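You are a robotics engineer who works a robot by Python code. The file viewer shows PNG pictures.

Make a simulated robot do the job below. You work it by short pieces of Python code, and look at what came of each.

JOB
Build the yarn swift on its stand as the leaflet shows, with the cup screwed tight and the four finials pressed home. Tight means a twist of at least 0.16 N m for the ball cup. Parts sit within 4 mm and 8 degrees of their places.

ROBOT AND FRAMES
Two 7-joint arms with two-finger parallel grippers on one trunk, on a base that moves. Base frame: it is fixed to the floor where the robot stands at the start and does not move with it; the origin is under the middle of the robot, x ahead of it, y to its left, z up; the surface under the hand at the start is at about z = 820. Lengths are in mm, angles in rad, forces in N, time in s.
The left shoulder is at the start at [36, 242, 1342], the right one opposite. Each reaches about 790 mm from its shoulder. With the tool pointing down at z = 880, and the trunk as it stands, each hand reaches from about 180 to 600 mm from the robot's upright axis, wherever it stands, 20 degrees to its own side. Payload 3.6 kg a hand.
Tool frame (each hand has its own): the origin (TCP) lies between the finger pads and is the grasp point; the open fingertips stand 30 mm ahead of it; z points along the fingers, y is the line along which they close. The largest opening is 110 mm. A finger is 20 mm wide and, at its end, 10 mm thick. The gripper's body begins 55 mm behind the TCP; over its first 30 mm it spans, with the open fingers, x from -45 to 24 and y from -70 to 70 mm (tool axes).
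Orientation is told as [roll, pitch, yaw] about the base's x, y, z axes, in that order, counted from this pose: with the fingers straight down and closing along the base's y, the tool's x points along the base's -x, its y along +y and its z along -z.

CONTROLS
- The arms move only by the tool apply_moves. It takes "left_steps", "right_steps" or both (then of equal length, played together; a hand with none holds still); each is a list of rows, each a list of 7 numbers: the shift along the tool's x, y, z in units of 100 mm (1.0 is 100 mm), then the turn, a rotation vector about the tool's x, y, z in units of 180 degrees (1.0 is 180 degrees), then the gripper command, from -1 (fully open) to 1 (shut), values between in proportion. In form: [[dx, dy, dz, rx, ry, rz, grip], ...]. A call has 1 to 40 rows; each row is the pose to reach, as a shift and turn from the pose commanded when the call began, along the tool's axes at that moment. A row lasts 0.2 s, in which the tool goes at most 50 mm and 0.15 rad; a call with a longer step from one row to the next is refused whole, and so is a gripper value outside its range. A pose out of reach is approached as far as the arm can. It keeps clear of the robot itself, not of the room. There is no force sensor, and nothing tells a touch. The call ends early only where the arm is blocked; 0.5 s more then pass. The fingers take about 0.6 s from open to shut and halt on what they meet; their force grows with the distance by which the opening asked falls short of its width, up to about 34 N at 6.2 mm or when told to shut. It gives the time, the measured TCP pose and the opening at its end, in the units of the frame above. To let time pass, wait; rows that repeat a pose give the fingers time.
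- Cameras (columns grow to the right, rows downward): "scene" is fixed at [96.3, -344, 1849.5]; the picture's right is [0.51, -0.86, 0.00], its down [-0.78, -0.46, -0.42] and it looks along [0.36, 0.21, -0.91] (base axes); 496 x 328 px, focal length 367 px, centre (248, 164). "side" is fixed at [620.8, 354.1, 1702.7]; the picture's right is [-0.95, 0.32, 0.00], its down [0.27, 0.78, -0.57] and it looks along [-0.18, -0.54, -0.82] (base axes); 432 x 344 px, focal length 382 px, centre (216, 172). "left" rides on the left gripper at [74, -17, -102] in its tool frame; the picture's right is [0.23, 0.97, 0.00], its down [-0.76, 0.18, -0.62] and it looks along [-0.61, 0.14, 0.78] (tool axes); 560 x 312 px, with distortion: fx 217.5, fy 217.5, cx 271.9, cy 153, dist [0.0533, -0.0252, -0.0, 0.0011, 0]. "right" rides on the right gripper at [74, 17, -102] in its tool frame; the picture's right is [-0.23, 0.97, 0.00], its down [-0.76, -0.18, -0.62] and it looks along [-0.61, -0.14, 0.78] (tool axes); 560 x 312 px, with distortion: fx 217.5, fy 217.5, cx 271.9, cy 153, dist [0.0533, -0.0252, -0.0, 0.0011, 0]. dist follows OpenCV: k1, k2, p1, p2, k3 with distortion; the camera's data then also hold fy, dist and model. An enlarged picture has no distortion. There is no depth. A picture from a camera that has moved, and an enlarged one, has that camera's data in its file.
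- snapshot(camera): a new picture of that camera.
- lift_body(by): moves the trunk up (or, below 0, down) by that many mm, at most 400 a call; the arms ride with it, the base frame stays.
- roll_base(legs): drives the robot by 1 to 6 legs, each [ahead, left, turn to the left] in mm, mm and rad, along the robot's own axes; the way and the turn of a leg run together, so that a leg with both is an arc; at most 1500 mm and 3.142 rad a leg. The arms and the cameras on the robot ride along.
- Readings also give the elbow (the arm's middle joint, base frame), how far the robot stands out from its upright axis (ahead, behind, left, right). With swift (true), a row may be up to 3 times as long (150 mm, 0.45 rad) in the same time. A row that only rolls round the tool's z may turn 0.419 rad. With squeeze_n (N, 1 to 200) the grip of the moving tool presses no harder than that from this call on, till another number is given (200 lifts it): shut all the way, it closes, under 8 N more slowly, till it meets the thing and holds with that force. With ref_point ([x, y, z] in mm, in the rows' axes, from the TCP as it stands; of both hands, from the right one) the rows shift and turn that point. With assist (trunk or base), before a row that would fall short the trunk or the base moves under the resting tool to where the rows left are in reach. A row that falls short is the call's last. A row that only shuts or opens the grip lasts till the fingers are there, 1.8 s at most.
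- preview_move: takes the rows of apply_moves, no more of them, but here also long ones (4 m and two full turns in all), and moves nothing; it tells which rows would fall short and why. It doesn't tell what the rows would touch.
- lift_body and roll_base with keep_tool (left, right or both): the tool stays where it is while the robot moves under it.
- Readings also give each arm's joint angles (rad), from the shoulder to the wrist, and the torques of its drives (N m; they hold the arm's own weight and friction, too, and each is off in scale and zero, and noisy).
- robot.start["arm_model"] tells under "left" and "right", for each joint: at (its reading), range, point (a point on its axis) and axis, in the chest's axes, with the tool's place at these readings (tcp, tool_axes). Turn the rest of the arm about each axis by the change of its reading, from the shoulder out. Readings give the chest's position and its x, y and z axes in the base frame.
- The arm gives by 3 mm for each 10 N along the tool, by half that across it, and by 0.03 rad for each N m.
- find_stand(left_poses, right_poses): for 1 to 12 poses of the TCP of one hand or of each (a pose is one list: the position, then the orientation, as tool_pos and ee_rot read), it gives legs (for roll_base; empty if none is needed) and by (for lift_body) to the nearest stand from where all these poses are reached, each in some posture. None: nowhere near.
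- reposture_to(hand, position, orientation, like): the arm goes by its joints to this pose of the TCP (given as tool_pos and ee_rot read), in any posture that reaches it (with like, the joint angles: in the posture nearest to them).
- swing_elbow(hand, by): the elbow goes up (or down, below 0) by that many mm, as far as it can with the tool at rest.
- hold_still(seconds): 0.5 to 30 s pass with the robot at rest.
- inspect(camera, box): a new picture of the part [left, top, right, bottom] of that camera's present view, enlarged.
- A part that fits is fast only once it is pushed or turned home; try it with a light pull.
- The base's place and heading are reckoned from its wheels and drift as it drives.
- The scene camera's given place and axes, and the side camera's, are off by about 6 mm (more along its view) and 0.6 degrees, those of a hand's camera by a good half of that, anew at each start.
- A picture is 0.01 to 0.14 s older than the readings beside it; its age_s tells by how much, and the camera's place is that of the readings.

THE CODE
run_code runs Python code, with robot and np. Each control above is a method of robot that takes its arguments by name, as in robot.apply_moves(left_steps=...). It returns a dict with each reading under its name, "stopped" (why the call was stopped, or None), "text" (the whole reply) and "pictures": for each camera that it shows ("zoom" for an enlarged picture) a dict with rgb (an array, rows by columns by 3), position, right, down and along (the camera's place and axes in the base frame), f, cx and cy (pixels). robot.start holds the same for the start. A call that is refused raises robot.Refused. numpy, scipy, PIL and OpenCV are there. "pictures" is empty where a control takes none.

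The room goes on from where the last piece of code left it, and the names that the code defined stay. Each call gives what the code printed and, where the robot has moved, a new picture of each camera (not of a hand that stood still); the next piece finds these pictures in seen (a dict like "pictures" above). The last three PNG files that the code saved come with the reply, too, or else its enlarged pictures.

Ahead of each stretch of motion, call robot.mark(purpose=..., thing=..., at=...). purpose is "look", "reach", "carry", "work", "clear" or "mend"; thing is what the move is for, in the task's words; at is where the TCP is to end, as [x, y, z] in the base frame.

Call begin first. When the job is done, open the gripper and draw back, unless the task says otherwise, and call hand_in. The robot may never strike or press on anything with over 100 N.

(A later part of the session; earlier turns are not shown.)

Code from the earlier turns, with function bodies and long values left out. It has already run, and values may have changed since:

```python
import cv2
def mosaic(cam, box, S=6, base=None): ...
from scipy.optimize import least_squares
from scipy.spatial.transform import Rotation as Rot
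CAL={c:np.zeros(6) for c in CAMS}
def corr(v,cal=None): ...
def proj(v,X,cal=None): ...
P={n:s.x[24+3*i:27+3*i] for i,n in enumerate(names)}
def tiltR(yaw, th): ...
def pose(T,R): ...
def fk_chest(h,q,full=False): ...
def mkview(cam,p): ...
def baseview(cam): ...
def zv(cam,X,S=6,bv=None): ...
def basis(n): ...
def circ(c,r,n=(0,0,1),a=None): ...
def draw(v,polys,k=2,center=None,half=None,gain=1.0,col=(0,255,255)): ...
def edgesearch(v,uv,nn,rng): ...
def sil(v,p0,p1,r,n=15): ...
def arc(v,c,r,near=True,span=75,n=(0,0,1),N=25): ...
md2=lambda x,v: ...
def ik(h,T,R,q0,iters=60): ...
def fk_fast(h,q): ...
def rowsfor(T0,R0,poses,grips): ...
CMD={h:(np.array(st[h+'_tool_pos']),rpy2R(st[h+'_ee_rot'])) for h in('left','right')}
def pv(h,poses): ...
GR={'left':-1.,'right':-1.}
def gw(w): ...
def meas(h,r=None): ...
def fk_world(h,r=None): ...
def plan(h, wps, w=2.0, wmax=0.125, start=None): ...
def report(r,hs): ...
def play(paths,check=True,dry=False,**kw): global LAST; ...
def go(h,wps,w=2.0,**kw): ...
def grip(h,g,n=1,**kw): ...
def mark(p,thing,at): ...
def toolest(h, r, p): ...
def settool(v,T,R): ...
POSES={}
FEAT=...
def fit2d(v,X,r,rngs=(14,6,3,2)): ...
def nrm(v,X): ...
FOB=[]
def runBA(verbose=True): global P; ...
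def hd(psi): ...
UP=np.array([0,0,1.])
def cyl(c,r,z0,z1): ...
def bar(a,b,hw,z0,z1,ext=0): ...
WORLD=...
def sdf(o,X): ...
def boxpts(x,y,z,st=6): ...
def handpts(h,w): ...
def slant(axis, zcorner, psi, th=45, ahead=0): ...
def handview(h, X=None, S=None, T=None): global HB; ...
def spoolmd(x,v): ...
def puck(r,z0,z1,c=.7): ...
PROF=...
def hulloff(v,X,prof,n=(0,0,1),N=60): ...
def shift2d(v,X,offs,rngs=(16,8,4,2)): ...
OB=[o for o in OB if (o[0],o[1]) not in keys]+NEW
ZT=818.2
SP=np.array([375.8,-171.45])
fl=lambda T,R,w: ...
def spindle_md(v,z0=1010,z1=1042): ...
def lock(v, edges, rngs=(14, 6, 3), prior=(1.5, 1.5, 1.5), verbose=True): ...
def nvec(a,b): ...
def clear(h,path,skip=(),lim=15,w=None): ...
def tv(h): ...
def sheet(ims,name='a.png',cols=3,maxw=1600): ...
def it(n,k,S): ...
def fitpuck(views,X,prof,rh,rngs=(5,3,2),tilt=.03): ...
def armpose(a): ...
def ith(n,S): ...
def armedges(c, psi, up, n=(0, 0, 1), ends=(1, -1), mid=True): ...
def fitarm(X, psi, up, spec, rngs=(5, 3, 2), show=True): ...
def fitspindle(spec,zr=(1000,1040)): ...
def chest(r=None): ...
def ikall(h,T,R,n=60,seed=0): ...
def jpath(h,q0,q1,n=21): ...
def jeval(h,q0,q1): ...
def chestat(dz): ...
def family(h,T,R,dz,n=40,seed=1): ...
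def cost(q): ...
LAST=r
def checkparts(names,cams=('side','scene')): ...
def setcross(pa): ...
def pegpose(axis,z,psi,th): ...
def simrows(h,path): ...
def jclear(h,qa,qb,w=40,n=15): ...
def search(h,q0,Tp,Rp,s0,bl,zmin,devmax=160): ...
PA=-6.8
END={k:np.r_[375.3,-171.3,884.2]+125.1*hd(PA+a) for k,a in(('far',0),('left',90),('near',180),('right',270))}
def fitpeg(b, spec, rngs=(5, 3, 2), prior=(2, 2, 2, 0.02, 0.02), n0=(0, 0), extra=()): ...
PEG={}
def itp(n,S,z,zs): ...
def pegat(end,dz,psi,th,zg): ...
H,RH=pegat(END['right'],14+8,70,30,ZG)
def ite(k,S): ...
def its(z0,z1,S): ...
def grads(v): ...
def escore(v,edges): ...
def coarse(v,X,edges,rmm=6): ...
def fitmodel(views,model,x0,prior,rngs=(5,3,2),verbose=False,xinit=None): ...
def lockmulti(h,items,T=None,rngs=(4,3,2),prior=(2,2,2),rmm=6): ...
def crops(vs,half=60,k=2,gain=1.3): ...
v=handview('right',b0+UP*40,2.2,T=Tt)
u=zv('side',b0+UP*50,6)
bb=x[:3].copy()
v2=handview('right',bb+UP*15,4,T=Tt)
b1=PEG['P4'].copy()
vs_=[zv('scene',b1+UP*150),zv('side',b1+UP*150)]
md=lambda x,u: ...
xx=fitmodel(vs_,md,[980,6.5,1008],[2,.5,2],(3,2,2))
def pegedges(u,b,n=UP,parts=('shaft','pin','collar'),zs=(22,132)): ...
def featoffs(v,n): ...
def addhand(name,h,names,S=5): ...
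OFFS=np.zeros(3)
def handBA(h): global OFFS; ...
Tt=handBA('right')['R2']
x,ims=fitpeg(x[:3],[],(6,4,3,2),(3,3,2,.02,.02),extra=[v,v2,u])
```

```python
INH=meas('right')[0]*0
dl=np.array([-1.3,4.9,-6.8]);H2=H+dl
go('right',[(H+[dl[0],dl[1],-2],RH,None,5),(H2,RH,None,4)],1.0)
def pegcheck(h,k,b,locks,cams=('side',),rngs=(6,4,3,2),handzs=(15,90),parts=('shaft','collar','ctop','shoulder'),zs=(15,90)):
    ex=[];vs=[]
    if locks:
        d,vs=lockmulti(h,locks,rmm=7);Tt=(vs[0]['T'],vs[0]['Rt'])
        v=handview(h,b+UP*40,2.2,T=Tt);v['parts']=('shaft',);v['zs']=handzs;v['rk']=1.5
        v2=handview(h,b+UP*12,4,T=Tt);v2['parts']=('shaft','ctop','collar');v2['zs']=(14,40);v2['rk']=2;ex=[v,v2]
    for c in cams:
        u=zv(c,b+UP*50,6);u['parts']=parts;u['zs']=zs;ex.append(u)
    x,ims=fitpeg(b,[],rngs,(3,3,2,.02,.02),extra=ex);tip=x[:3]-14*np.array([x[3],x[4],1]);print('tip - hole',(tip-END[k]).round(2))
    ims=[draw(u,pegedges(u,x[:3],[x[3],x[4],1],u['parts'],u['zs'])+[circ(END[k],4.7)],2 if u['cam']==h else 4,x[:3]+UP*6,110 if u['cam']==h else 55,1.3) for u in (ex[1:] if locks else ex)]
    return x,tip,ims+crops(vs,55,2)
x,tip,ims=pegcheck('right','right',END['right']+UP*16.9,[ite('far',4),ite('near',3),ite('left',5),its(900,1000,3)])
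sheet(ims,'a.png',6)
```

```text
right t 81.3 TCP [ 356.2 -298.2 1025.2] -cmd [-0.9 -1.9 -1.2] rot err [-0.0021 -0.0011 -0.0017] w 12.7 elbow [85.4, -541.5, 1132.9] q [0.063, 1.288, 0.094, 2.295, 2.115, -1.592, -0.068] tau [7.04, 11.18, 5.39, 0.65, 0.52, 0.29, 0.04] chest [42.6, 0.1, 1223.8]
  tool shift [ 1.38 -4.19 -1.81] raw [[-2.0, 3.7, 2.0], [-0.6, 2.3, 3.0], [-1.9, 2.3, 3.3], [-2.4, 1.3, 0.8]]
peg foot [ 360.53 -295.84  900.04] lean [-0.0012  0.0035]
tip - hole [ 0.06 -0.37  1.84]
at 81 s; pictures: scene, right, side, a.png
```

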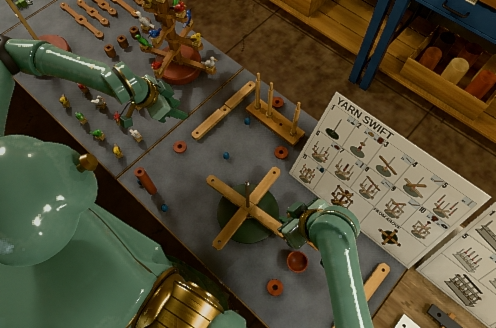

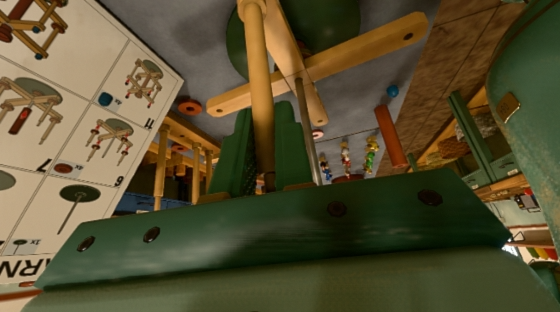

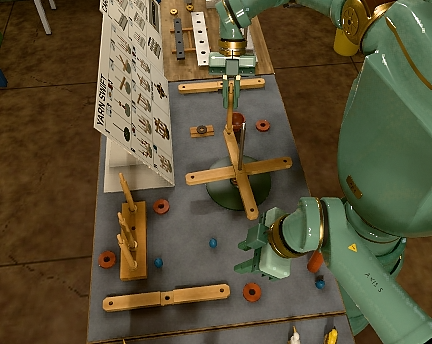

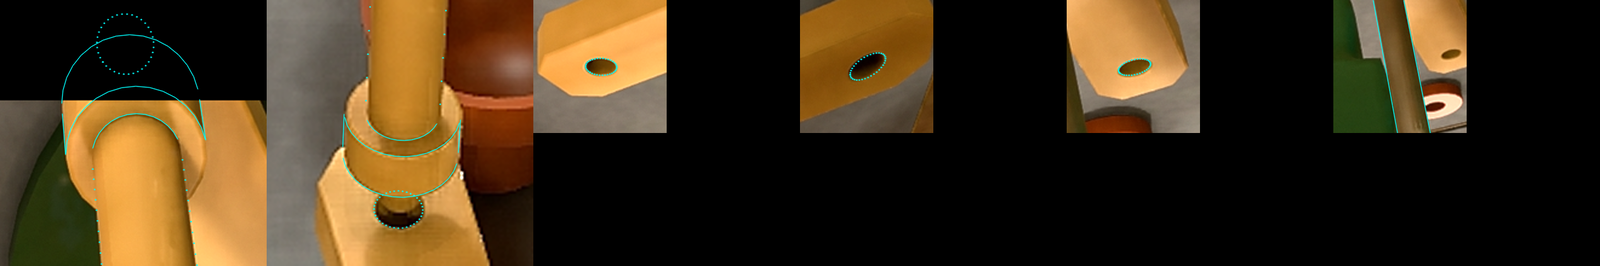

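```python
E=H2+[0,.3,-16.2]
mark('work','peg',E);go('right',[(H2+[0,.3,-6],RH,None,3),(E,RH,None,5)],1.0)
x,tip,ims=pegcheck('right','right',END['right'],None)
xC,im2=fitarm(np.r_[SP,884.2],PA+90,False,[('scene',1),('side',1)]);print('left end z',xC[2]+125*xC[4])
xA,im3=fitarm(np.r_[SP,884.2],PA,True,[('scene',1),('side',1),('scene',-1),('side',-1)])
sheet(ims+im2,'a.png',6)
```

```text
right t 83.0 TCP [ 356.4 -296.9 1008.7] -cmd [-0.7 -0.9 -1.5] rot err [-0.0033 -0.0015 -0.0042] w 12.7 elbow [82.7, -537.6, 1122.2] q [0.028, 1.251, 0.086, 2.288, 2.063, -1.578, -0.094] tau [7.06, 10.57, 5.19, 1.63, 0.73, 0.57, 0.06] chest [42.7, 0.1, 1223.8]
peg foot [ 360.51 -294.67  884.31] lean [-0.0014  0.0002]
tip - hole [  0.04   0.85 -13.89]
arm [ 375.79 -171.01  884.75] psi 83.33 slope 0.0071
left end z 885.642313586714
arm [ 375.46 -170.95  884.22] psi -6.75 slope -0.0
at 83 s; pictures: scene, right, side, a.png
```

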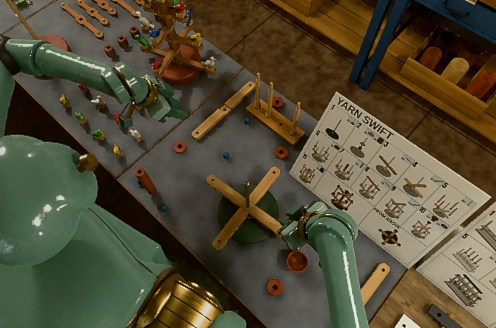

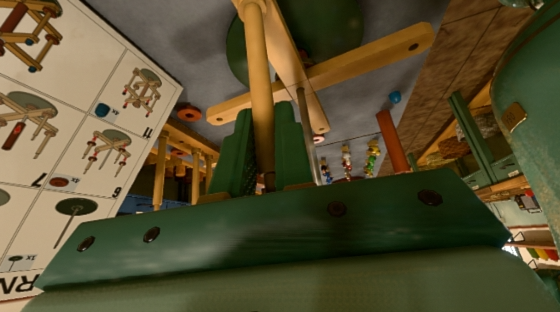

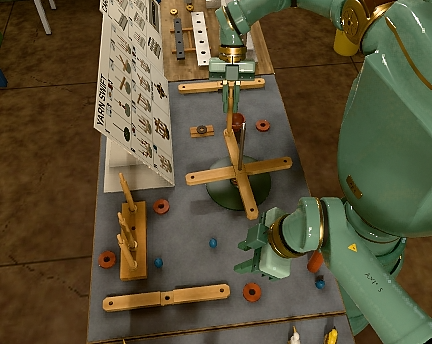

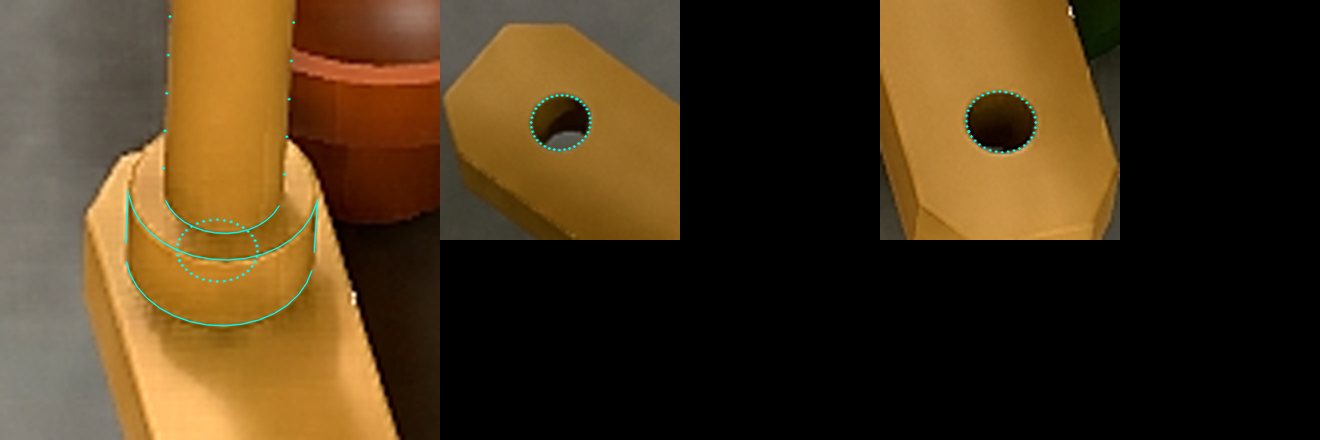

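```python
CMD['right']=(CMD['right'][0]+[.3,-1.5,-1.2],CMD['right'][1])
WORLD['pegR']=cyl(END['right'],7,884,1053)
T0,R0_=CMD['right']
G4,R4=slant(P['ring4'],ZT+1.3,75)
wr=[(T0-hd(70)*45+UP*15,R0_,None,15),(G4+[25,-45,130],tiltR(75,42),gw(58),35)]
ZGL=76.3
GP,RP=pegpose(PEG['P1'],838.7+ZGL,-30,45)
wl=[(GP-hd(-30)*70+UP*30,RP,gw(36),35),(GP-hd(-30)*42+UP*10,RP,None,18)]
GR['right']=gw(36);pr=plan('right',wr);pl_=plan('left',wl);GR['right']=1
clear('right',pr,lim=25);clear('left',pl_+[(GP,RP,gw(36))],lim=25)
H,RH=pegat(END['near'],14+6,-105,45,ZGL)
wc=[(GP+UP*30,RP,None,12),(GP-hd(-30)*60+UP*85,RP,None,30),(np.array([400,-20,1015.]),tiltR(-65,45),None,42),(H+[15,55,20],tiltR(-98,45),None,35),(H+UP*8,RH,None,20),(H,RH,None,8)]
p2=plan('left',wc,start=(GP,RP));clear('left',p2,lim=25,w=14,skip=['P1']);play({'left':pl_+[(GP,RP,0)]+p2,'right':pr},dry=True)
mark('clear','peg',wr[-1][0]);grip('right',gw(36))
mark('reach','peg',GP);play({'left':pl_,'right':pr})
d,vs=lockmulti('left',[itp('P1',2,40,(22,75)),itp('P2',2,40,(22,75)),itp('P4',3,40,(22,75)),it('ring2','ring',4)])
x,ims=fitpeg(END['right'],[('scene',('shaft','pin','collar','top'),(22,132)),('side',('shaft','pin','collar','top'),(22,132))])
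sheet([draw(u,u['edges'],1,gain=1.3) for u in vs]+ims,'a.png',3)
```

```text
right 9 rows; near: {('finger', 'pegR'): (8.8, 0), ('body', 'pegR'): (17.9, 0)} ik True q [-0.58  0.78  0.85  2.15  2.46 -2.04 -0.55] elbow [ -57. -476. 1051.]
left 11 rows; near: {('finger', 'P1'): (10.8, 10), ('finger', 'P2'): (12.4, 10), ('body', 'P1'): (12.7, 10)} ik True q [ 1.37  0.07 -1.55  0.86  1.17 -0.73  0.67] elbow [ 360.  236. 1124.]
left 22 rows; near: {('finger', 'P2'): (22.5, 1)} ik True q [ 1.42  0.15 -1.69  2.06  1.41 -0.91  0.38] elbow [ 363.  261. 1135.]
33 rows: every row is in reach
right t 83.7 TCP [ 356.9 -297.4 1009.3] -cmd [-0.5  0.1  0.3] rot err [-0.0033 -0.0015 -0.0042] w 36.0 elbow [82.3, -542.1, 1125.8] q [0.033, 1.253, 0.084, 2.286, 2.065, -1.578, -0.094] tau [6.05, 9.83, 5.67, 1.28, 0.45, 0.31, -0.03] chest [42.6, 0.2, 1223.8]
left t 86.4 TCP [655.2   6.3 932.2] -cmd [ 1.  -0.9 -1.3] rot err [0.0006 0.0024 0.0009] w 36.3 elbow [356.1, 289.3, 1121.3] q [1.363, 0.253, -1.545, 1.21, 1.04, -0.857, 0.923] tau [16.85, -0.63, 6.65, 2.33, -0.61, 0.56, 0.11] chest [42.7, 0.1, 1223.3]
right t 86.4 TCP [ 254.1 -397.2  978.1] -cmd [-0.  -0.3  0.3] rot err [ 0.0004 -0.0024 -0.002 ] w 58.2 elbow [-56.5, -474.2, 1048.8] q [-0.581, 0.773, 0.86, 2.161, 2.468, -2.04, -0.545] tau [0.55, 9.36, 4.77, 2.42, 0.77, 0.39, 0.01] chest [42.7, 0.1, 1223.3]
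  tool shift [-0.09 -0.12 -0.59] raw [[0.1, 0.1, 0.1], [0.5, -0.4, 1.7], [0.2, -0.1, 0.6], [0.5, -0.2, 1.1]]
peg foot [ 360.82 -294.61  884.7 ] lean [ 0.0008 -0.0004]
at 86 s; pictures: scene, right, left, side, a.png
```

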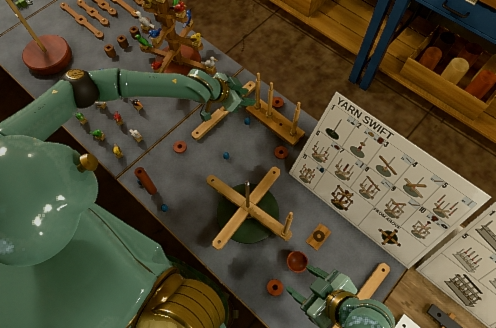

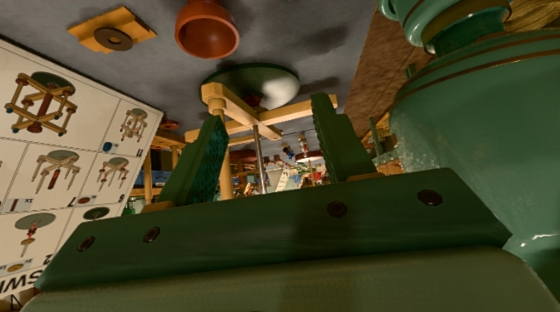

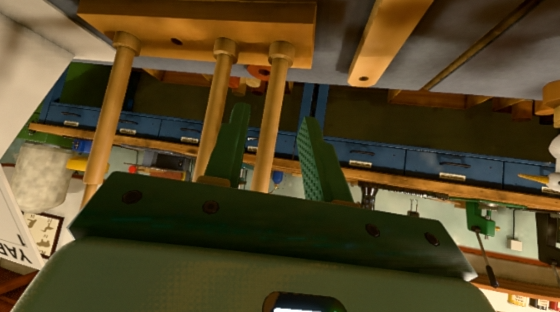

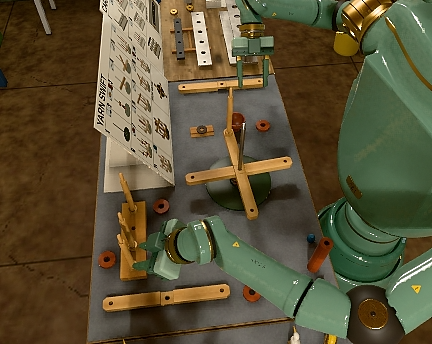

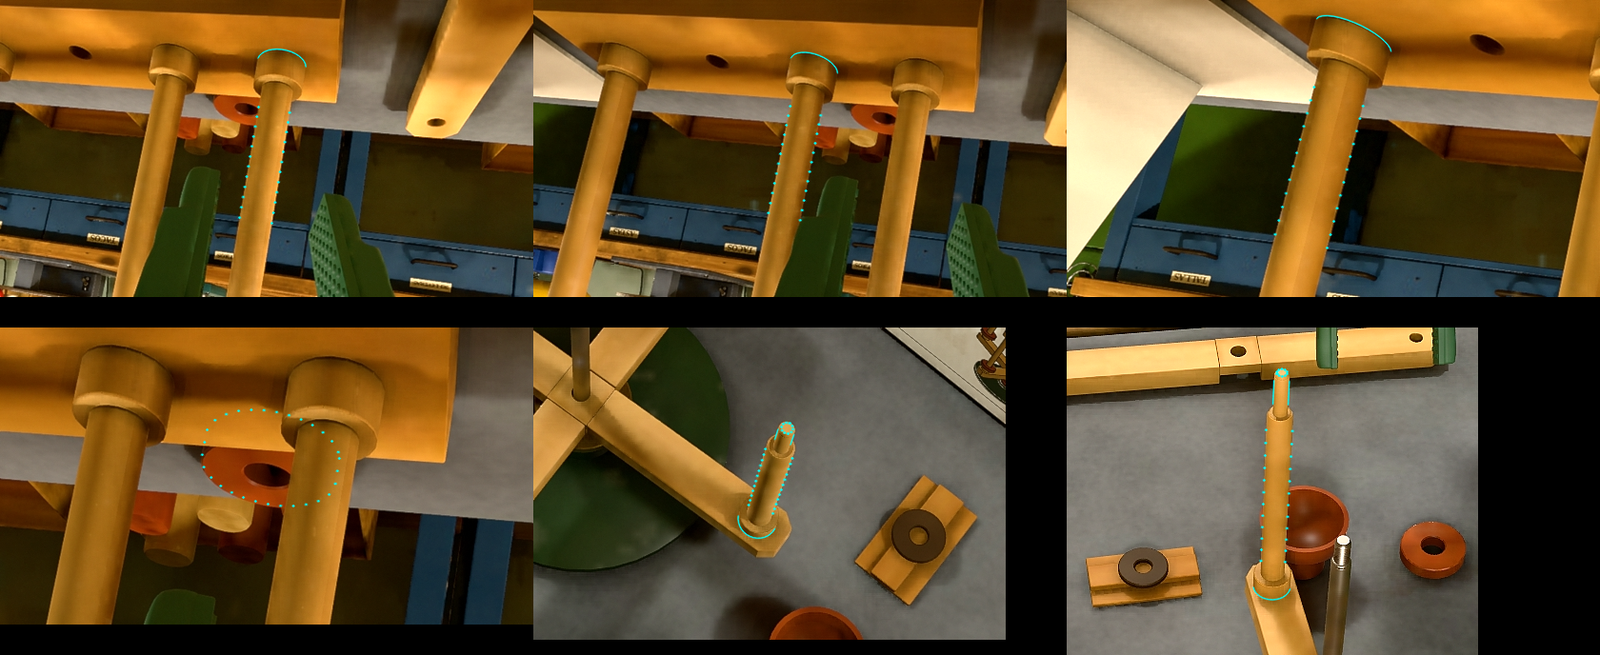

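```python
def updcross(specA,specC=None):
    global PA,END
    xA,ims=fitarm(np.r_[SP,884.2],PA,True,specA,(6,3,2));PA=xA[3]
    END['far']=xA[:3]+125.1*hd(PA)+UP*125*xA[4];END['near']=xA[:3]-125.1*hd(PA)-UP*125*xA[4]
    if specC:
        u=[zv(c,END['left']) for c in specC];X0=np.r_[SP,884.2]+125.1*hd(PA+90)
        END['left']=fitmodel(u,lambda x,v:[circ(x,4.7)],X0,[1,1,.5],(6,3,2));ims+=[draw(w,[circ(END['left'],4.7)],3,END['left'],40) for w in u]
    setcross(PA);print({k:e.round(1).tolist() for k,e in END.items()});return ims
ims0=updcross([('scene',1),('side',1),('scene',-1),('side',-1)],['scene','side'])
END['right']=x[:3].copy()
CMD['left']=(CMD['left'][0]+d,CMD['left'][1])
H,RH=pegat(END['near'],14+6,-105,45,ZGL)
wc=[(GP+UP*30,RP,None,12),(GP-hd(-30)*60+UP*85,RP,None,30),(np.array([400,-20,1015.]),tiltR(-65,45),None,42),(H+[15,55,20],tiltR(-98,45),None,35),(H+UP*8,RH,None,20),(H,RH,None,8)]
go('left',[(GP,RP,None,12)],1.2)
grip('left',1,1,squeeze_n=200)
assert 10<LAST['left_grip_width']<16
del WORLD['P1']
mark('carry','peg',H);go('left',wc)
x,tip,ims=pegcheck('left','near',END['near']+UP*20,[ite('near',4),its(900,1000,3),(END['right']+UP*30,3,lambda v:pegedges(v,END['right'],UP,('shaft','collar','ctop'),(15,70)))],('scene','side'),handzs=(15,55),zs=(15,55),parts=('shaft','collar','ctop','shoulder','top'))
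sheet(ims,'a.png',3)
```

```text
arm [ 375.46 -170.99  884.22] psi -6.74 slope 0.0
{'far': [499.7, -185.7, 884.2], 'left': [390.3, -46.8, 884.3], 'near': [251.2, -156.3, 884.2], 'right': [360.5, -295.5, 884.2]}
left t 87.8 TCP [690.3 -13.9 923.1] -cmd [-0.3 -0.1 -0.4] rot err [-0.0006  0.0031 -0.0005] w 36.3 elbow [358.5, 235.6, 1121.4] q [1.365, 0.079, -1.529, 0.869, 1.164, -0.744, 0.675] tau [18.01, -1.23, 5.24, 2.21, -0.55, 0.61, 0.11] chest [42.8, 0.1, 1223.3]
left t 88.5 TCP [690.4 -13.4 923.5] -cmd [-0.2  0.4  0. ] rot err [0.0006 0.0024 0.0009] w 12.7 elbow [360.6, 238.2, 1121.0] q [1.365, 0.08, -1.529, 0.871, 1.166, -0.745, 0.674] tau [17.27, -2.2, 5.17, 1.73, -0.36, 0.7, 0.05] chest [42.7, 0.1, 1223.3]
left t 93.2 TCP [ 252.6 -148.6  990.1] -cmd [-0.8 -0.5  1.1] rot err [0.0015 0.004  0.0054] w 12.7 elbow [365.0, 259.9, 1142.8] q [1.447, 0.148, -1.709, 2.065, 1.403, -0.88, 0.389] tau [10.91, -1.3, 7.14, 2.32, -0.43, 0.8, 0.09] chest [41.5, 0.6, 1223.0]
  tool shift [-1.38  8.89  4.31] raw [[-1.7, -4.1, 4.7], [-2.3, -0.5, -3.3], [-1.5, -0.1, -1.1]]
peg foot [ 252.69 -156.11  904.8 ] lean [-0.0113 -0.0044]
tip - hole [1.62 0.25 6.58]
at 93 s; pictures: scene, left, side, a.png
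```

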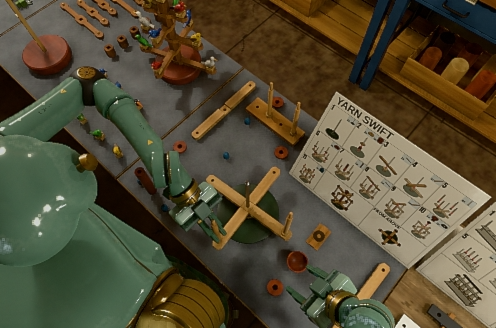

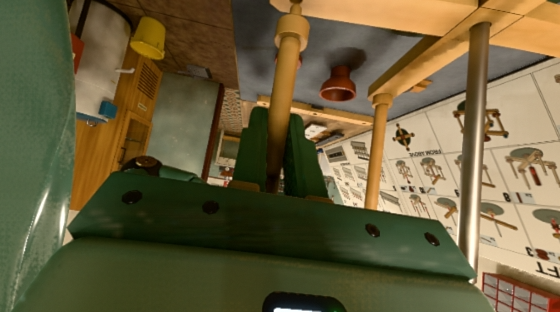

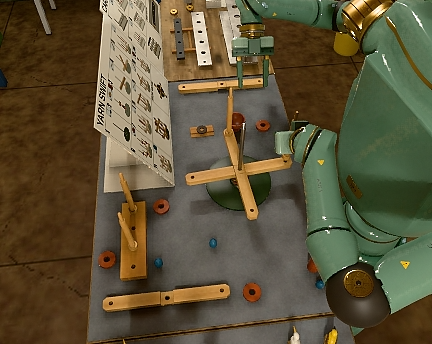

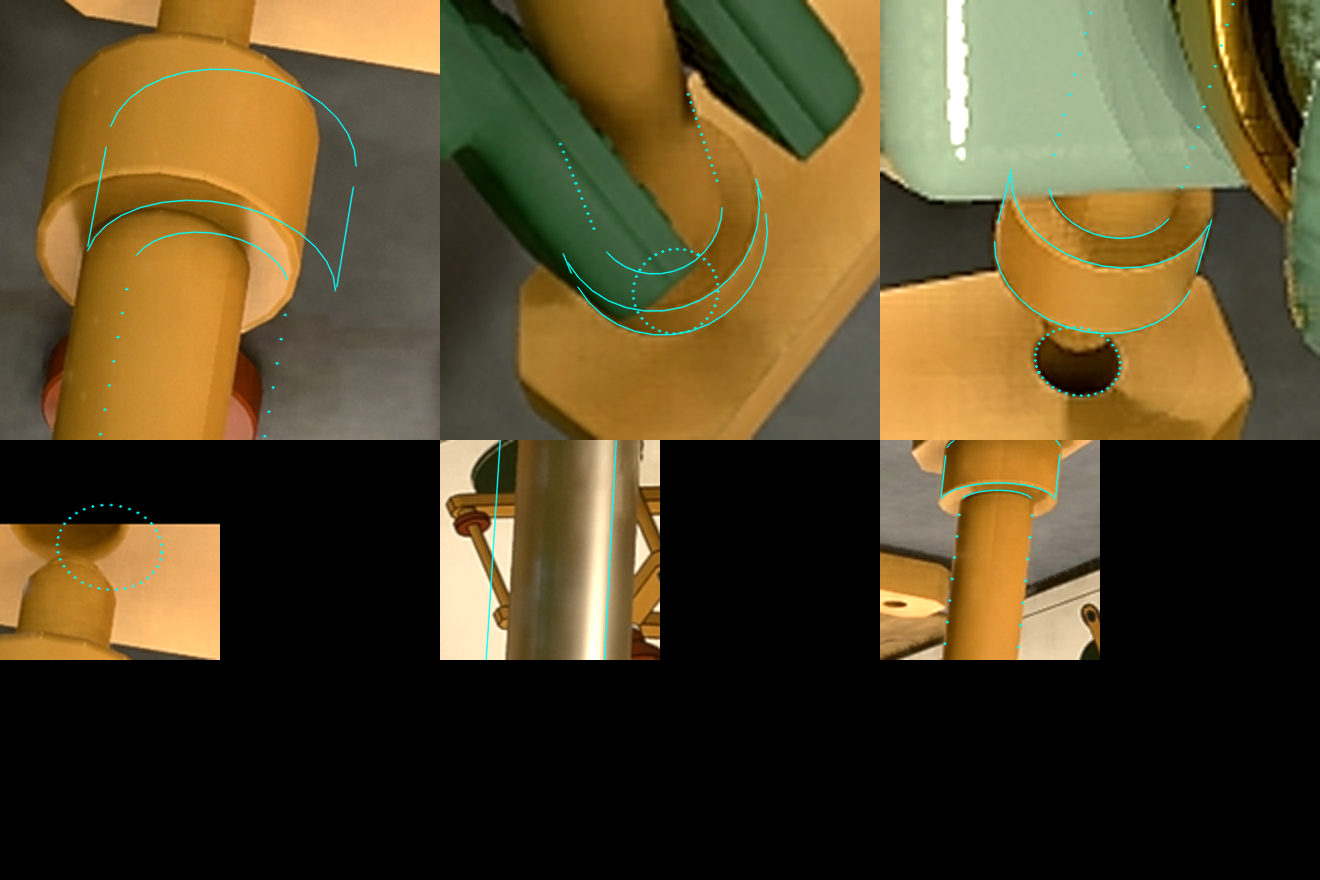

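```python
itR=lambda S,z1=70:(END['right']+UP*30,S,lambda v:pegedges(v,END['right'],UP,('shaft','collar','ctop'),(15,z1)))
itcup=lambda S:(P['cup'],S,lambda v:[circ(P['cup'],28)])
x,tip,ims=pegcheck('left','near',END['near']+[1,0,20.5],[its(900,1000,3),itR(4),itcup(5)],('scene','side'),handzs=(15,55),zs=(85,135),parts=('collar','ctop','shoulder','top'))
sheet(ims,'a.png',3)
```

```text
tool shift [0.71 2.76 1.77] raw [[-2.3, -0.5, -3.3], [-1.5, -0.1, -1.1], [-1.1, -0.2, 0.1]]
peg foot [ 251.15 -156.21  904.76] lean [0.0128 0.002 ]
tip - hole [-0.25  0.06  6.54]
at 93 s; pictures: a.png
```

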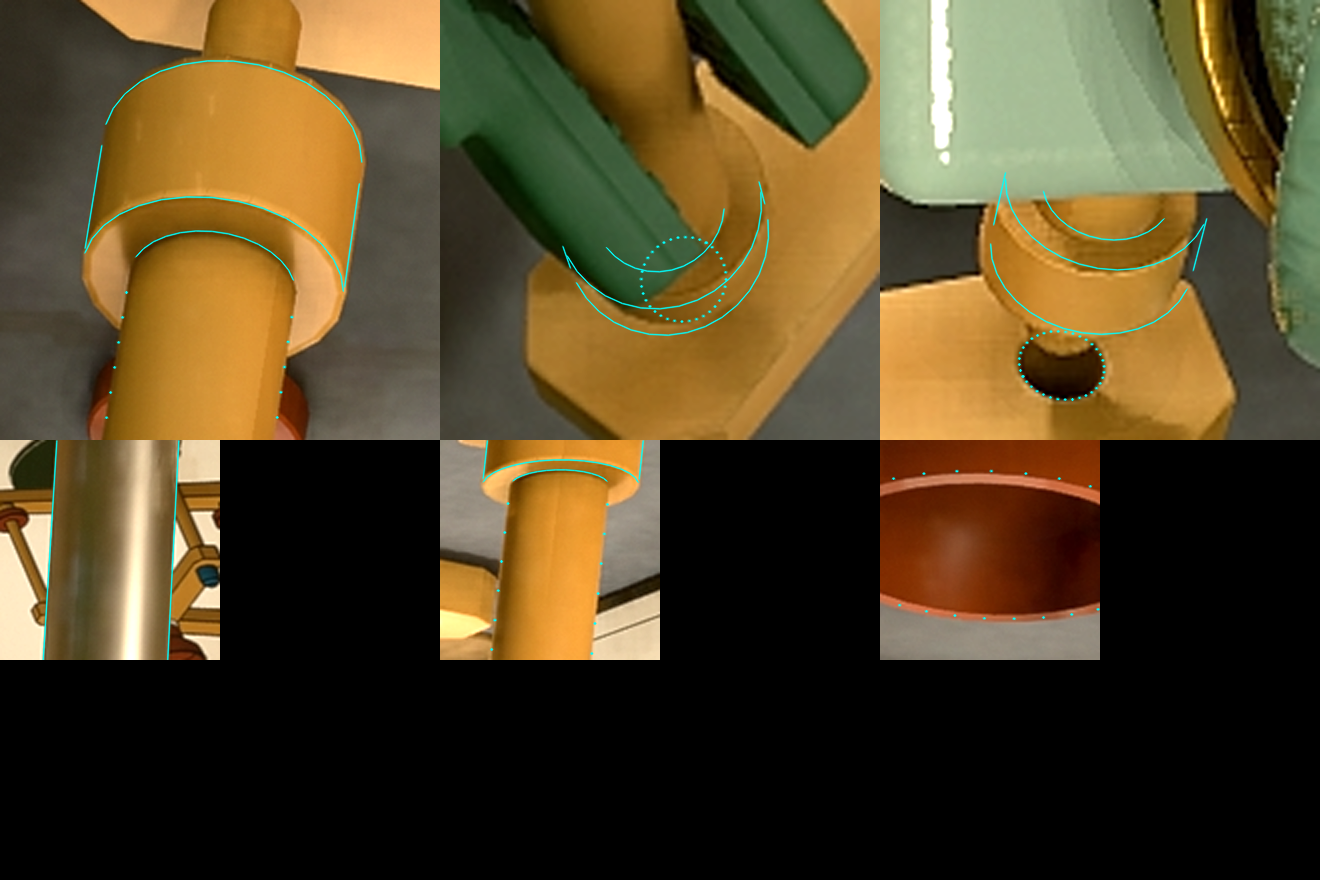

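```python
dl=np.array([-.9,0,0]);E=H+dl-UP*(904.6-884.6)
mark('work','peg',E);go('left',[(H+dl-UP*3,RH,None,4),(H+dl-UP*10,RH,None,3),(E,RH,None,5)],1.0)
xA,im3=fitarm(np.r_[SP,884.2],PA,True,[('scene',1),('side',1)]);print('far end z',xA[2]+125*xA[4])
b=END['near']+UP*.5
ims=[draw(u,pegedges(u,b,UP,('collar','ctop')),4,b+UP*6,55,1.3) for u in(zv('side',b),zv('scene',b))]+[draw(handview('left',b+UP*10,3.5,T=tv('left')),[],1.3,gain=1.3)]
sheet(ims,'a.png',3)
```

```text
left t 95.2 TCP [ 251.9 -147.9  970.2] -cmd [-0.6  0.2  1.2] rot err [0.0032 0.0028 0.0021] w 12.6 elbow [359.1, 261.7, 1131.7] q [1.401, 0.152, -1.735, 2.046, 1.353, -0.862, 0.367] tau [10.65, -1.5, 6.83, 2.99, -0.37, 0.77, 0.11] chest [41.5, 0.7, 1223.0]
arm [ 375.83 -171.51  884.39] psi -6.88 slope 0.0011
far end z 884.5282801609183
at 96 s; pictures: scene, left, side, a.png
```

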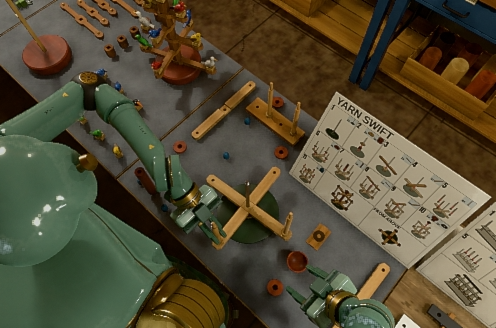

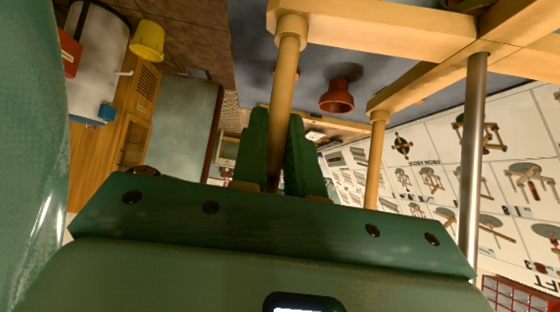

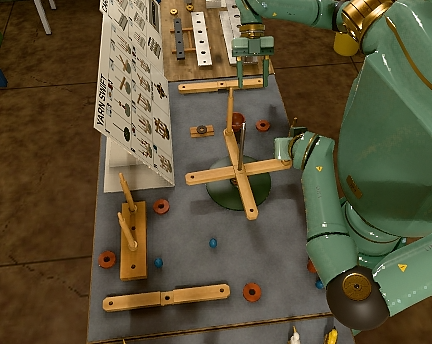

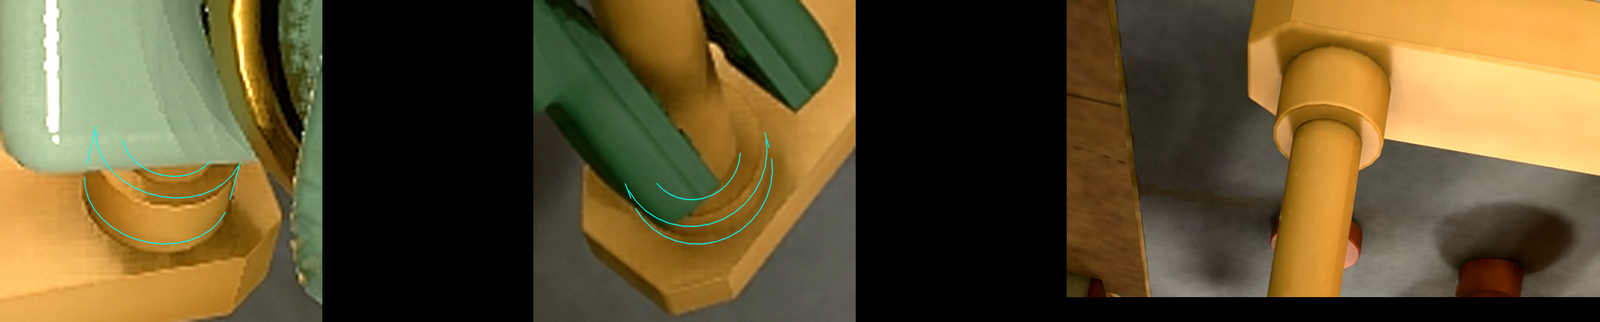

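```python
WORLD['pegN']=cyl(END['near'],7,884,1053)
T0,R0_=CMD['left']
GP,RP=pegpose(PEG['P2'],838.7+ZGL,-35,45)
wl=[(T0-hd(-105)*45+UP*30,R0_,None,18),(np.array([400,-10,1015.]),tiltR(-70,45),None,42),(GP-hd(-35)*80+UP*45,RP,None,42),(GP-hd(-35)*42+UP*10,RP,None,20)]
GR['left']=gw(36);pl_=plan('left',wl);GR['left']=1
clear('left',pl_+[(GP,RP,gw(36))],lim=25)
mark('clear','peg',wl[0][0]);grip('left',gw(36))
mark('reach','peg',GP);go('left',wl)
d,vs=lockmulti('left',[itp('P2',2,40,(22,75)),itp('P4',3,40,(22,75)),it('ring2','ring',4),ith('B2',4)])
x,ims=fitpeg(END['near'],[('scene',('shaft','pin','collar','top'),(22,132)),('side',('shaft','pin','collar','top'),(22,132))]);END['near']=x[:3].copy()
ims0=updcross([('scene',1),('side',1)],['scene','side'])
sheet(crops(vs,100,1.5)+[i[20:320,100:400] for i in ims]+ims0,'a.png',5)
```

```text
left 19 rows; near: {('finger', 'pegN'): (10.2, 0), ('body', 'pegN'): (16.8, 0), ('finger', 'P2'): (10.8, 18), ('body', 'P2'): (12.8, 18)} ik True q [ 1.37 -0.05 -1.56  0.73  1.27 -0.69  0.52] elbow [ 356.  197. 1126.]
left t 96.1 TCP [ 252.  -148.   969.9] -cmd [-0.5  0.1  0.9] rot err [0.0021 0.0024 0.0058] w 35.6 elbow [359.1, 261.7, 1131.7] q [1.401, 0.152, -1.735, 2.044, 1.354, -0.862, 0.365] tau [10.84, -2.23, 7.02, 2.7, -0.36, 0.75, 0.09] chest [41.5, 0.6, 1223.0]
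left t 100.1 TCP [646.7 -38.5 933.6] -cmd [ 0.6 -0.4  0.1] rot err [ 0.0048  0.002  -0.0003] w 35.6 elbow [361.7, 257.6, 1125.3] q [1.365, 0.152, -1.553, 1.127, 1.091, -0.827, 0.822] tau [16.72, -1.51, 6.3, 2.4, -0.62, 0.59, 0.11] chest [41.4, 0.7, 1223.5]
  tool shift [ 0.7   1.18 -0.59] raw [[-0.7, -1.0, -0.3], [-1.0, -0.6, -0.3], [-0.2, -1.7, 0.7], [0.3, -1.1, 0.3]]
peg foot [ 252.04 -155.11  885.04] lean [0.0003 0.0019]
arm [ 375.85 -171.54  884.31] psi -6.92 slope -0.0
{'far': [500.0, -186.6, 884.3], 'left': [391.1, -46.8, 884.3], 'near': [251.7, -156.5, 884.3], 'right': [360.8, -294.6, 884.7]}
at 100 s; pictures: scene, left, side, a.png
```

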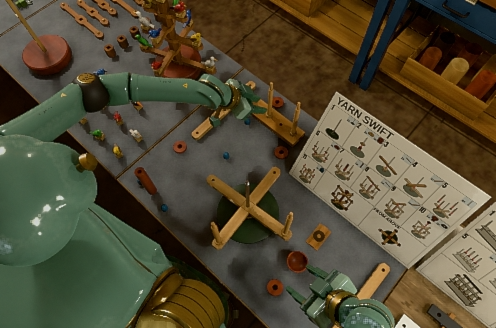

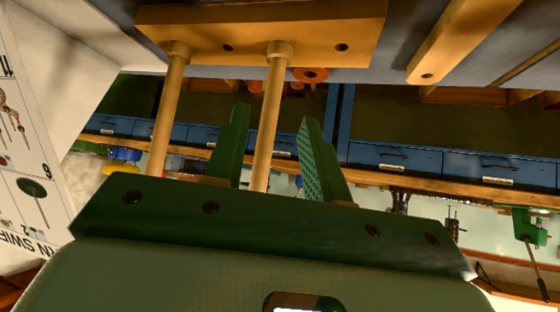

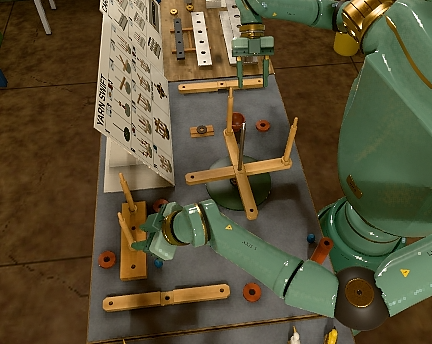

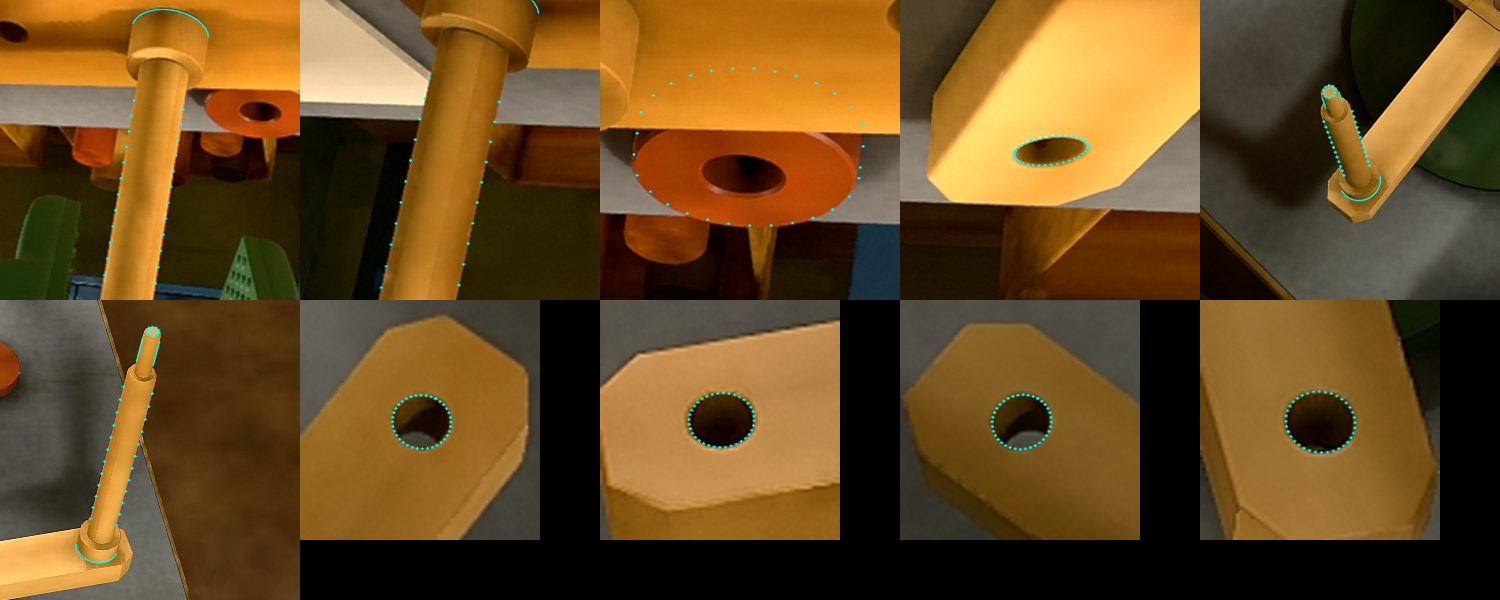

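```python
NEARB=x[:3].copy()
CMD['left']=(CMD['left'][0]+d,CMD['left'][1])
H,RH=pegat(END['far'],14+6,-60,45,ZGL)
wc=[(GP+UP*30,RP,None,12),(GP+[-65,5,80],RP,None,30),(H+[10,25,20],RH,None,38),(H+UP*8,RH,None,20),(H,RH,None,8)]
p2=plan('left',wc,start=(GP,RP));clear('left',p2,lim=30,w=14,skip=['P2']);play({'left':plan('left',[(GP,RP,None,12)])+p2},dry=True)
go('left',[(GP,RP,None,12)],1.2)
grip('left',1,1,squeeze_n=200)
assert 10<LAST['left_grip_width']<16
del WORLD['P2']
mark('carry','peg',H);go('left',wc)
x,tip,ims=pegcheck('left','far',END['far']+UP*20,[its(900,1000,3),itR(3),it('ring1','ring',3),itp('P4',3,40,(22,75))],('scene','side'),handzs=(15,55),zs=(15,45),parts=('shaft','collar','ctop','shoulder','top'))
ims.append(draw(handview('left',END['far']+UP*8,4,T=tv('left')),[],1,gain=1.2))
sheet(ims,'a.png',4)
```

```text
left 14 rows; near: {} ik True q [ 1.45  0.02 -1.6   1.45  1.2  -0.94  0.81] elbow [ 364.  218. 1147.]
20 rows: every row is in reach
left t 101.5 TCP [679.1 -64.5 924.8] -cmd [-1.4 -2.3  1.3] rot err [ 0.0048  0.002  -0.0003] w 35.6 elbow [355.7, 195.7, 1123.9] q [1.36, -0.052, -1.522, 0.74, 1.237, -0.719, 0.531] tau [17.53, -1.77, 4.53, 2.37, -0.49, 0.78, 0.12] chest [41.4, 0.6, 1223.5]
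left t 102.1 TCP [680.4 -63.9 925.5] -cmd [-0.1 -1.7  2. ] rot err [-0.0009 -0.0025  0.0006] w 12.4 elbow [356.8, 196.3, 1124.3] q [1.358, -0.044, -1.522, 0.754, 1.227, -0.714, 0.539] tau [16.79, -2.17, 4.17, 2.2, -0.41, 0.45, 0.14] chest [41.8, -0.4, 1223.9]
left t 105.2 TCP [ 494.2 -180.4  990.1] -cmd [-1.6 -1.1  1. ] rot err [ 0.0017  0.0018 -0.0005] w 12.4 elbow [364.4, 219.6, 1149.1] q [1.461, 0.016, -1.602, 1.459, 1.201, -0.949, 0.831] tau [14.63, -2.11, 7.41, 2.0, -0.59, 0.62, 0.11] chest [42.6, -1.2, 1222.8]
  tool shift [-1.37  1.64  2.25] raw [[6.6, -5.8, 4.6], [-1.5, -1.2, 3.7], [-0.9, -0.6, -0.6], [-0.7, -0.9, -0.8]]
peg foot [ 500.25 -185.87  904.16] lean [ 0.0024 -0.0047]
tip - hole [0.17 0.8  5.85]
at 105 s; pictures: scene, left, side, a.png
```

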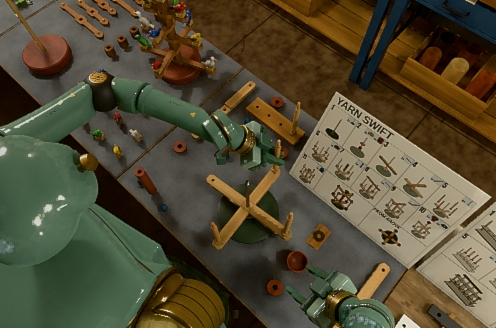

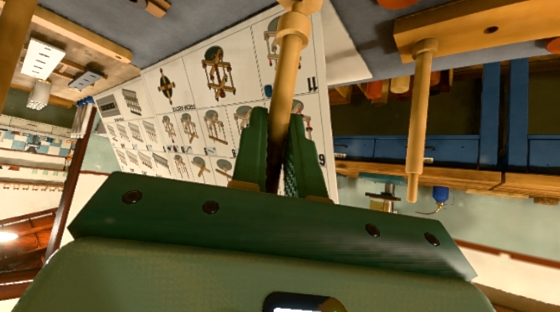

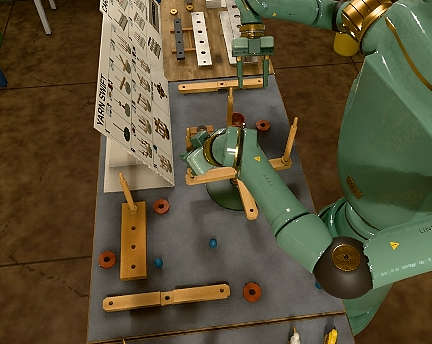

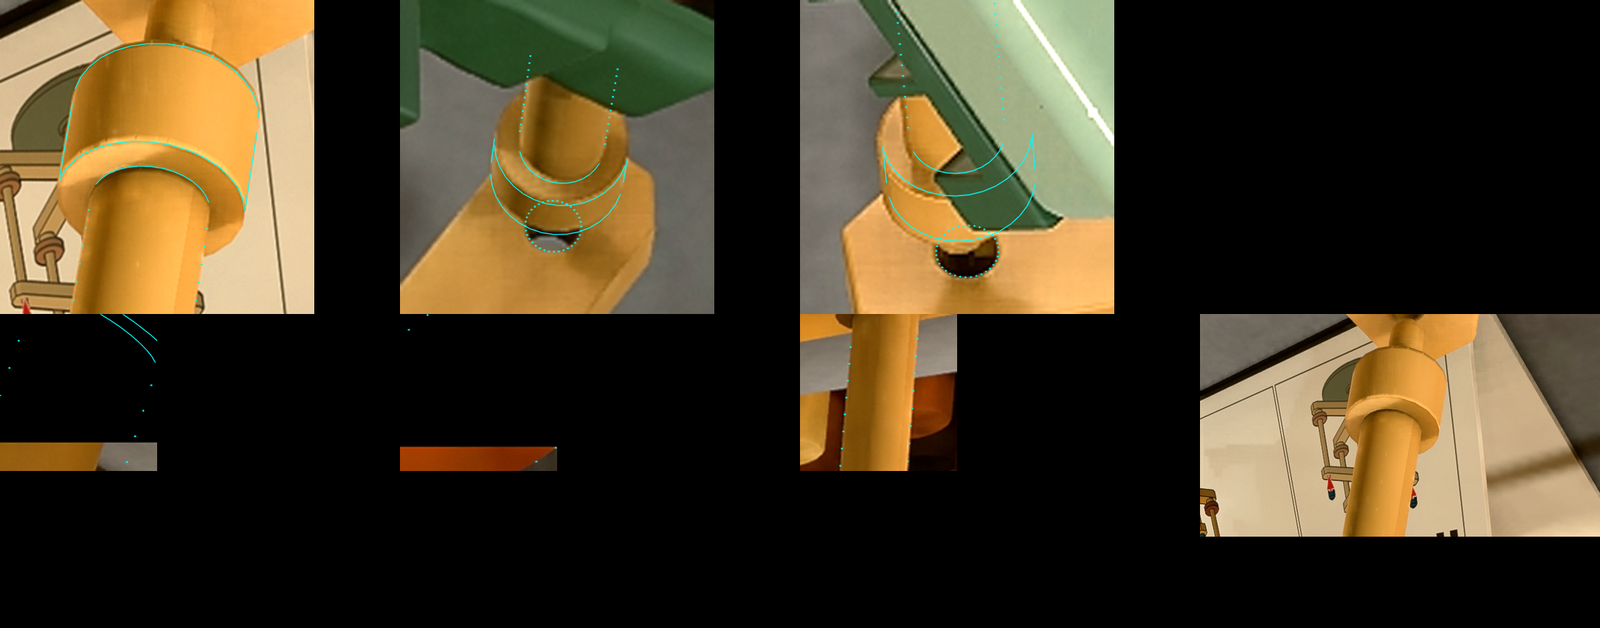

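```python
def collarfit(b,k,cams=('scene','side'),zsig=1.):
    vs=[zv(c,b+UP*10) for c in cams]
    md=lambda x,u:pegedges(u,x,UP,('collar','ctop','shaft'),(14,30))+[arc(u,x+UP*12.1,11,False,85)]
    x=fitmodel(vs,md,b,[2,2,zsig],(4,3,2,1.5));print('foot - hole',(x-END[k]).round(2))
    return x,[draw(u,md(x,u)+[circ(END[k],4.7)],4,x+UP*6,50,1.3) for u in vs]
b,ims=collarfit(x[:3]+[.5,.5,.2],'far');sheet(ims,'a.png',2)
```

```text
foot - hole [ 1.1   1.03 19.26]
at 105 s; pictures: a.png
```

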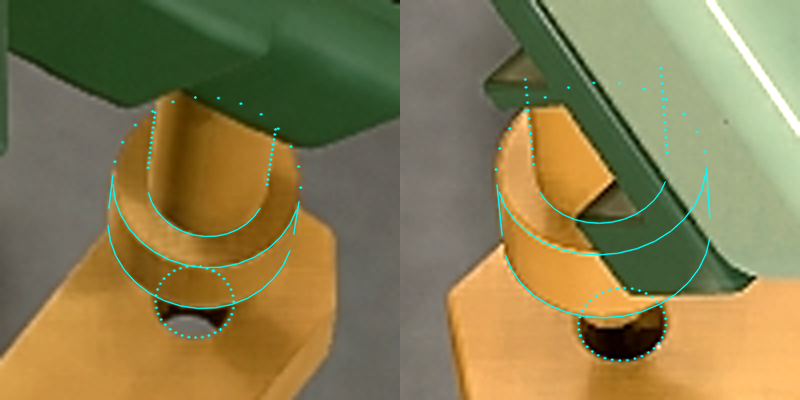

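```python
def seat(h,k,b,H,RH):
    dl=np.r_[(END[k]-b)[:2],0];E=H+dl-UP*(b[2]-END[k][2]-.2)
    mark('work','peg',E);go(h,[(H+dl-UP*2.5,RH,None,4),(H+dl-UP*10,RH,None,3),(E,RH,None,5)],1.0)
    b2,ims=collarfit(END[k]+UP*.5,k);return ims
ims=seat('left','far',b,H,RH)
x,im=fitpeg(NEARB,[('scene',('shaft','pin','collar','top'),(22,132)),('side',('shaft','pin','collar','top'),(22,132))])
sheet(ims+[draw(handview('left',END['far']+UP*10,3.5,T=tv('left')),[],1.3,gain=1.3)],'a.png',3)
print(robot.preview_move(left_steps=rowsfor(*CMD['left'],[(H-hd(-60)*45+UP*20,RH),pegpose(PEG['P4'],838.7+ZGL,-40,45),slant(P['ring2'],ZT+30,-28)],[-1]*3))['text'])
```

```text
left t 106.9 TCP [ 493.5 -182.3  972.2] -cmd [-1.2 -2.   2.2] rot err [0.0017 0.0018 0.0025] w 12.4 elbow [363.5, 214.6, 1137.0] q [1.422, 0.007, -1.616, 1.44, 1.157, -0.923, 0.827] tau [14.51, -2.5, 7.3, 2.29, -0.58, 0.54, 0.12] chest [42.6, -1.4, 1222.8]
foot - hole [-0.6  -0.95  0.57]
peg foot [ 251.43 -154.42  885.14] lean [0.     0.0004]
left hand would fall short: row 2, 3 (row 2: joint 2 at its end (1 is at the shoulder); short by 6.0 mm and 0.0 rad; the last pose is in reach with the trunk moved by -200.0 mm; with assist the robot looks for a place from which the rows are in reach)
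at 108 s; pictures: scene, left, side, a.png
```

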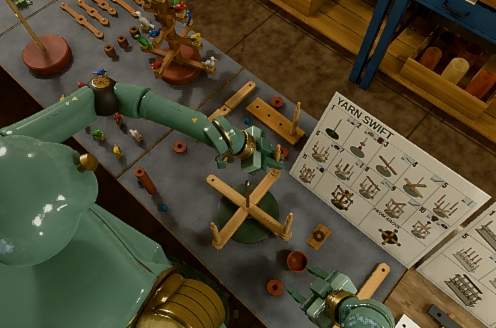

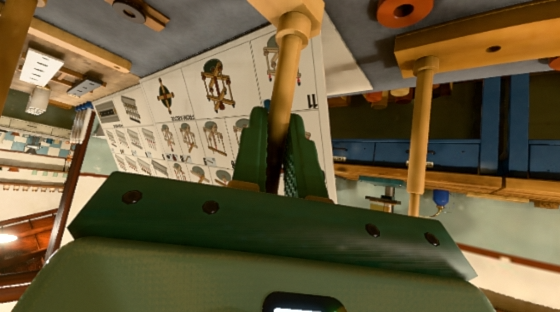

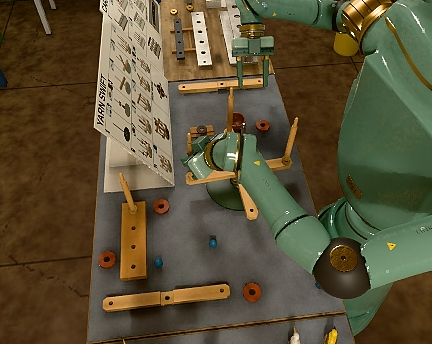

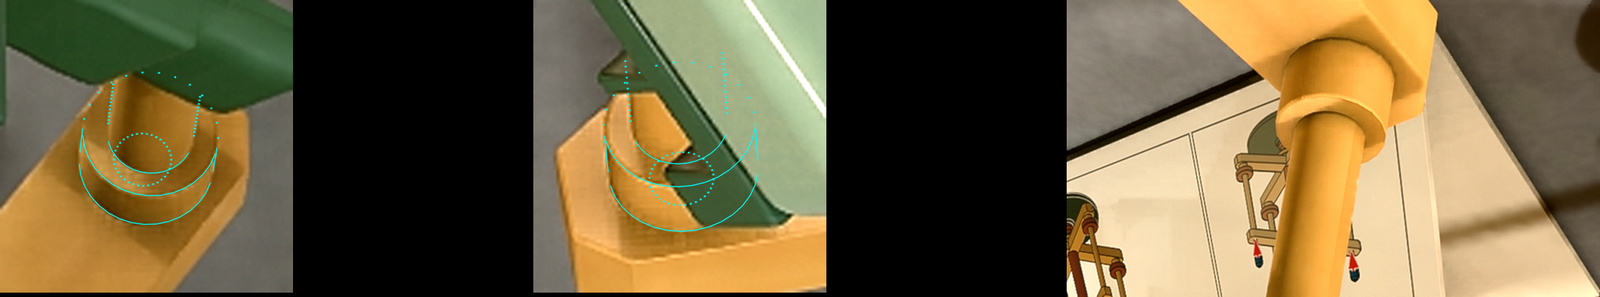

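```python
v=handview('right');p=robot.snapshot(camera='right')['pictures']['right']
bigR=mosaic('right',[340,0,560,260],3,p);vb=dict(v)
im=np.clip(bigR*1.8,0,255).astype('uint8')
for z in range(700,1101,50):
    for xx in(100,150,200):
        u,w=(proj(vb,[xx,0,z])-[340,0])*3;cv2.circle(im,(int(u),int(w)),3,(0,255,255) if xx!=150 else (255,0,255),-1)
        if xx==200: cv2.putText(im,str(z),(int(u)-45,int(w)),0,.5,(255,255,255))
sd=baseview('side');im2=np.clip(mosaic('side',[250,0,432,344],3)*1.4,0,255).astype('uint8')
for z in range(700,1401,100):
    for xx in(100,150,200):
        u,w=(proj(sd,[xx,0,z])-[250,0])*3;cv2.circle(im2,(int(u),int(w)),3,(0,255,255) if xx!=150 else (255,0,255),-1)
        if xx==200: cv2.putText(im2,str(z),(int(u)-45,int(w)),0,.5,(255,255,255))
sheet([im,im2],'a.png',2)
```

```text
at 108 s; pictures: a.png
```

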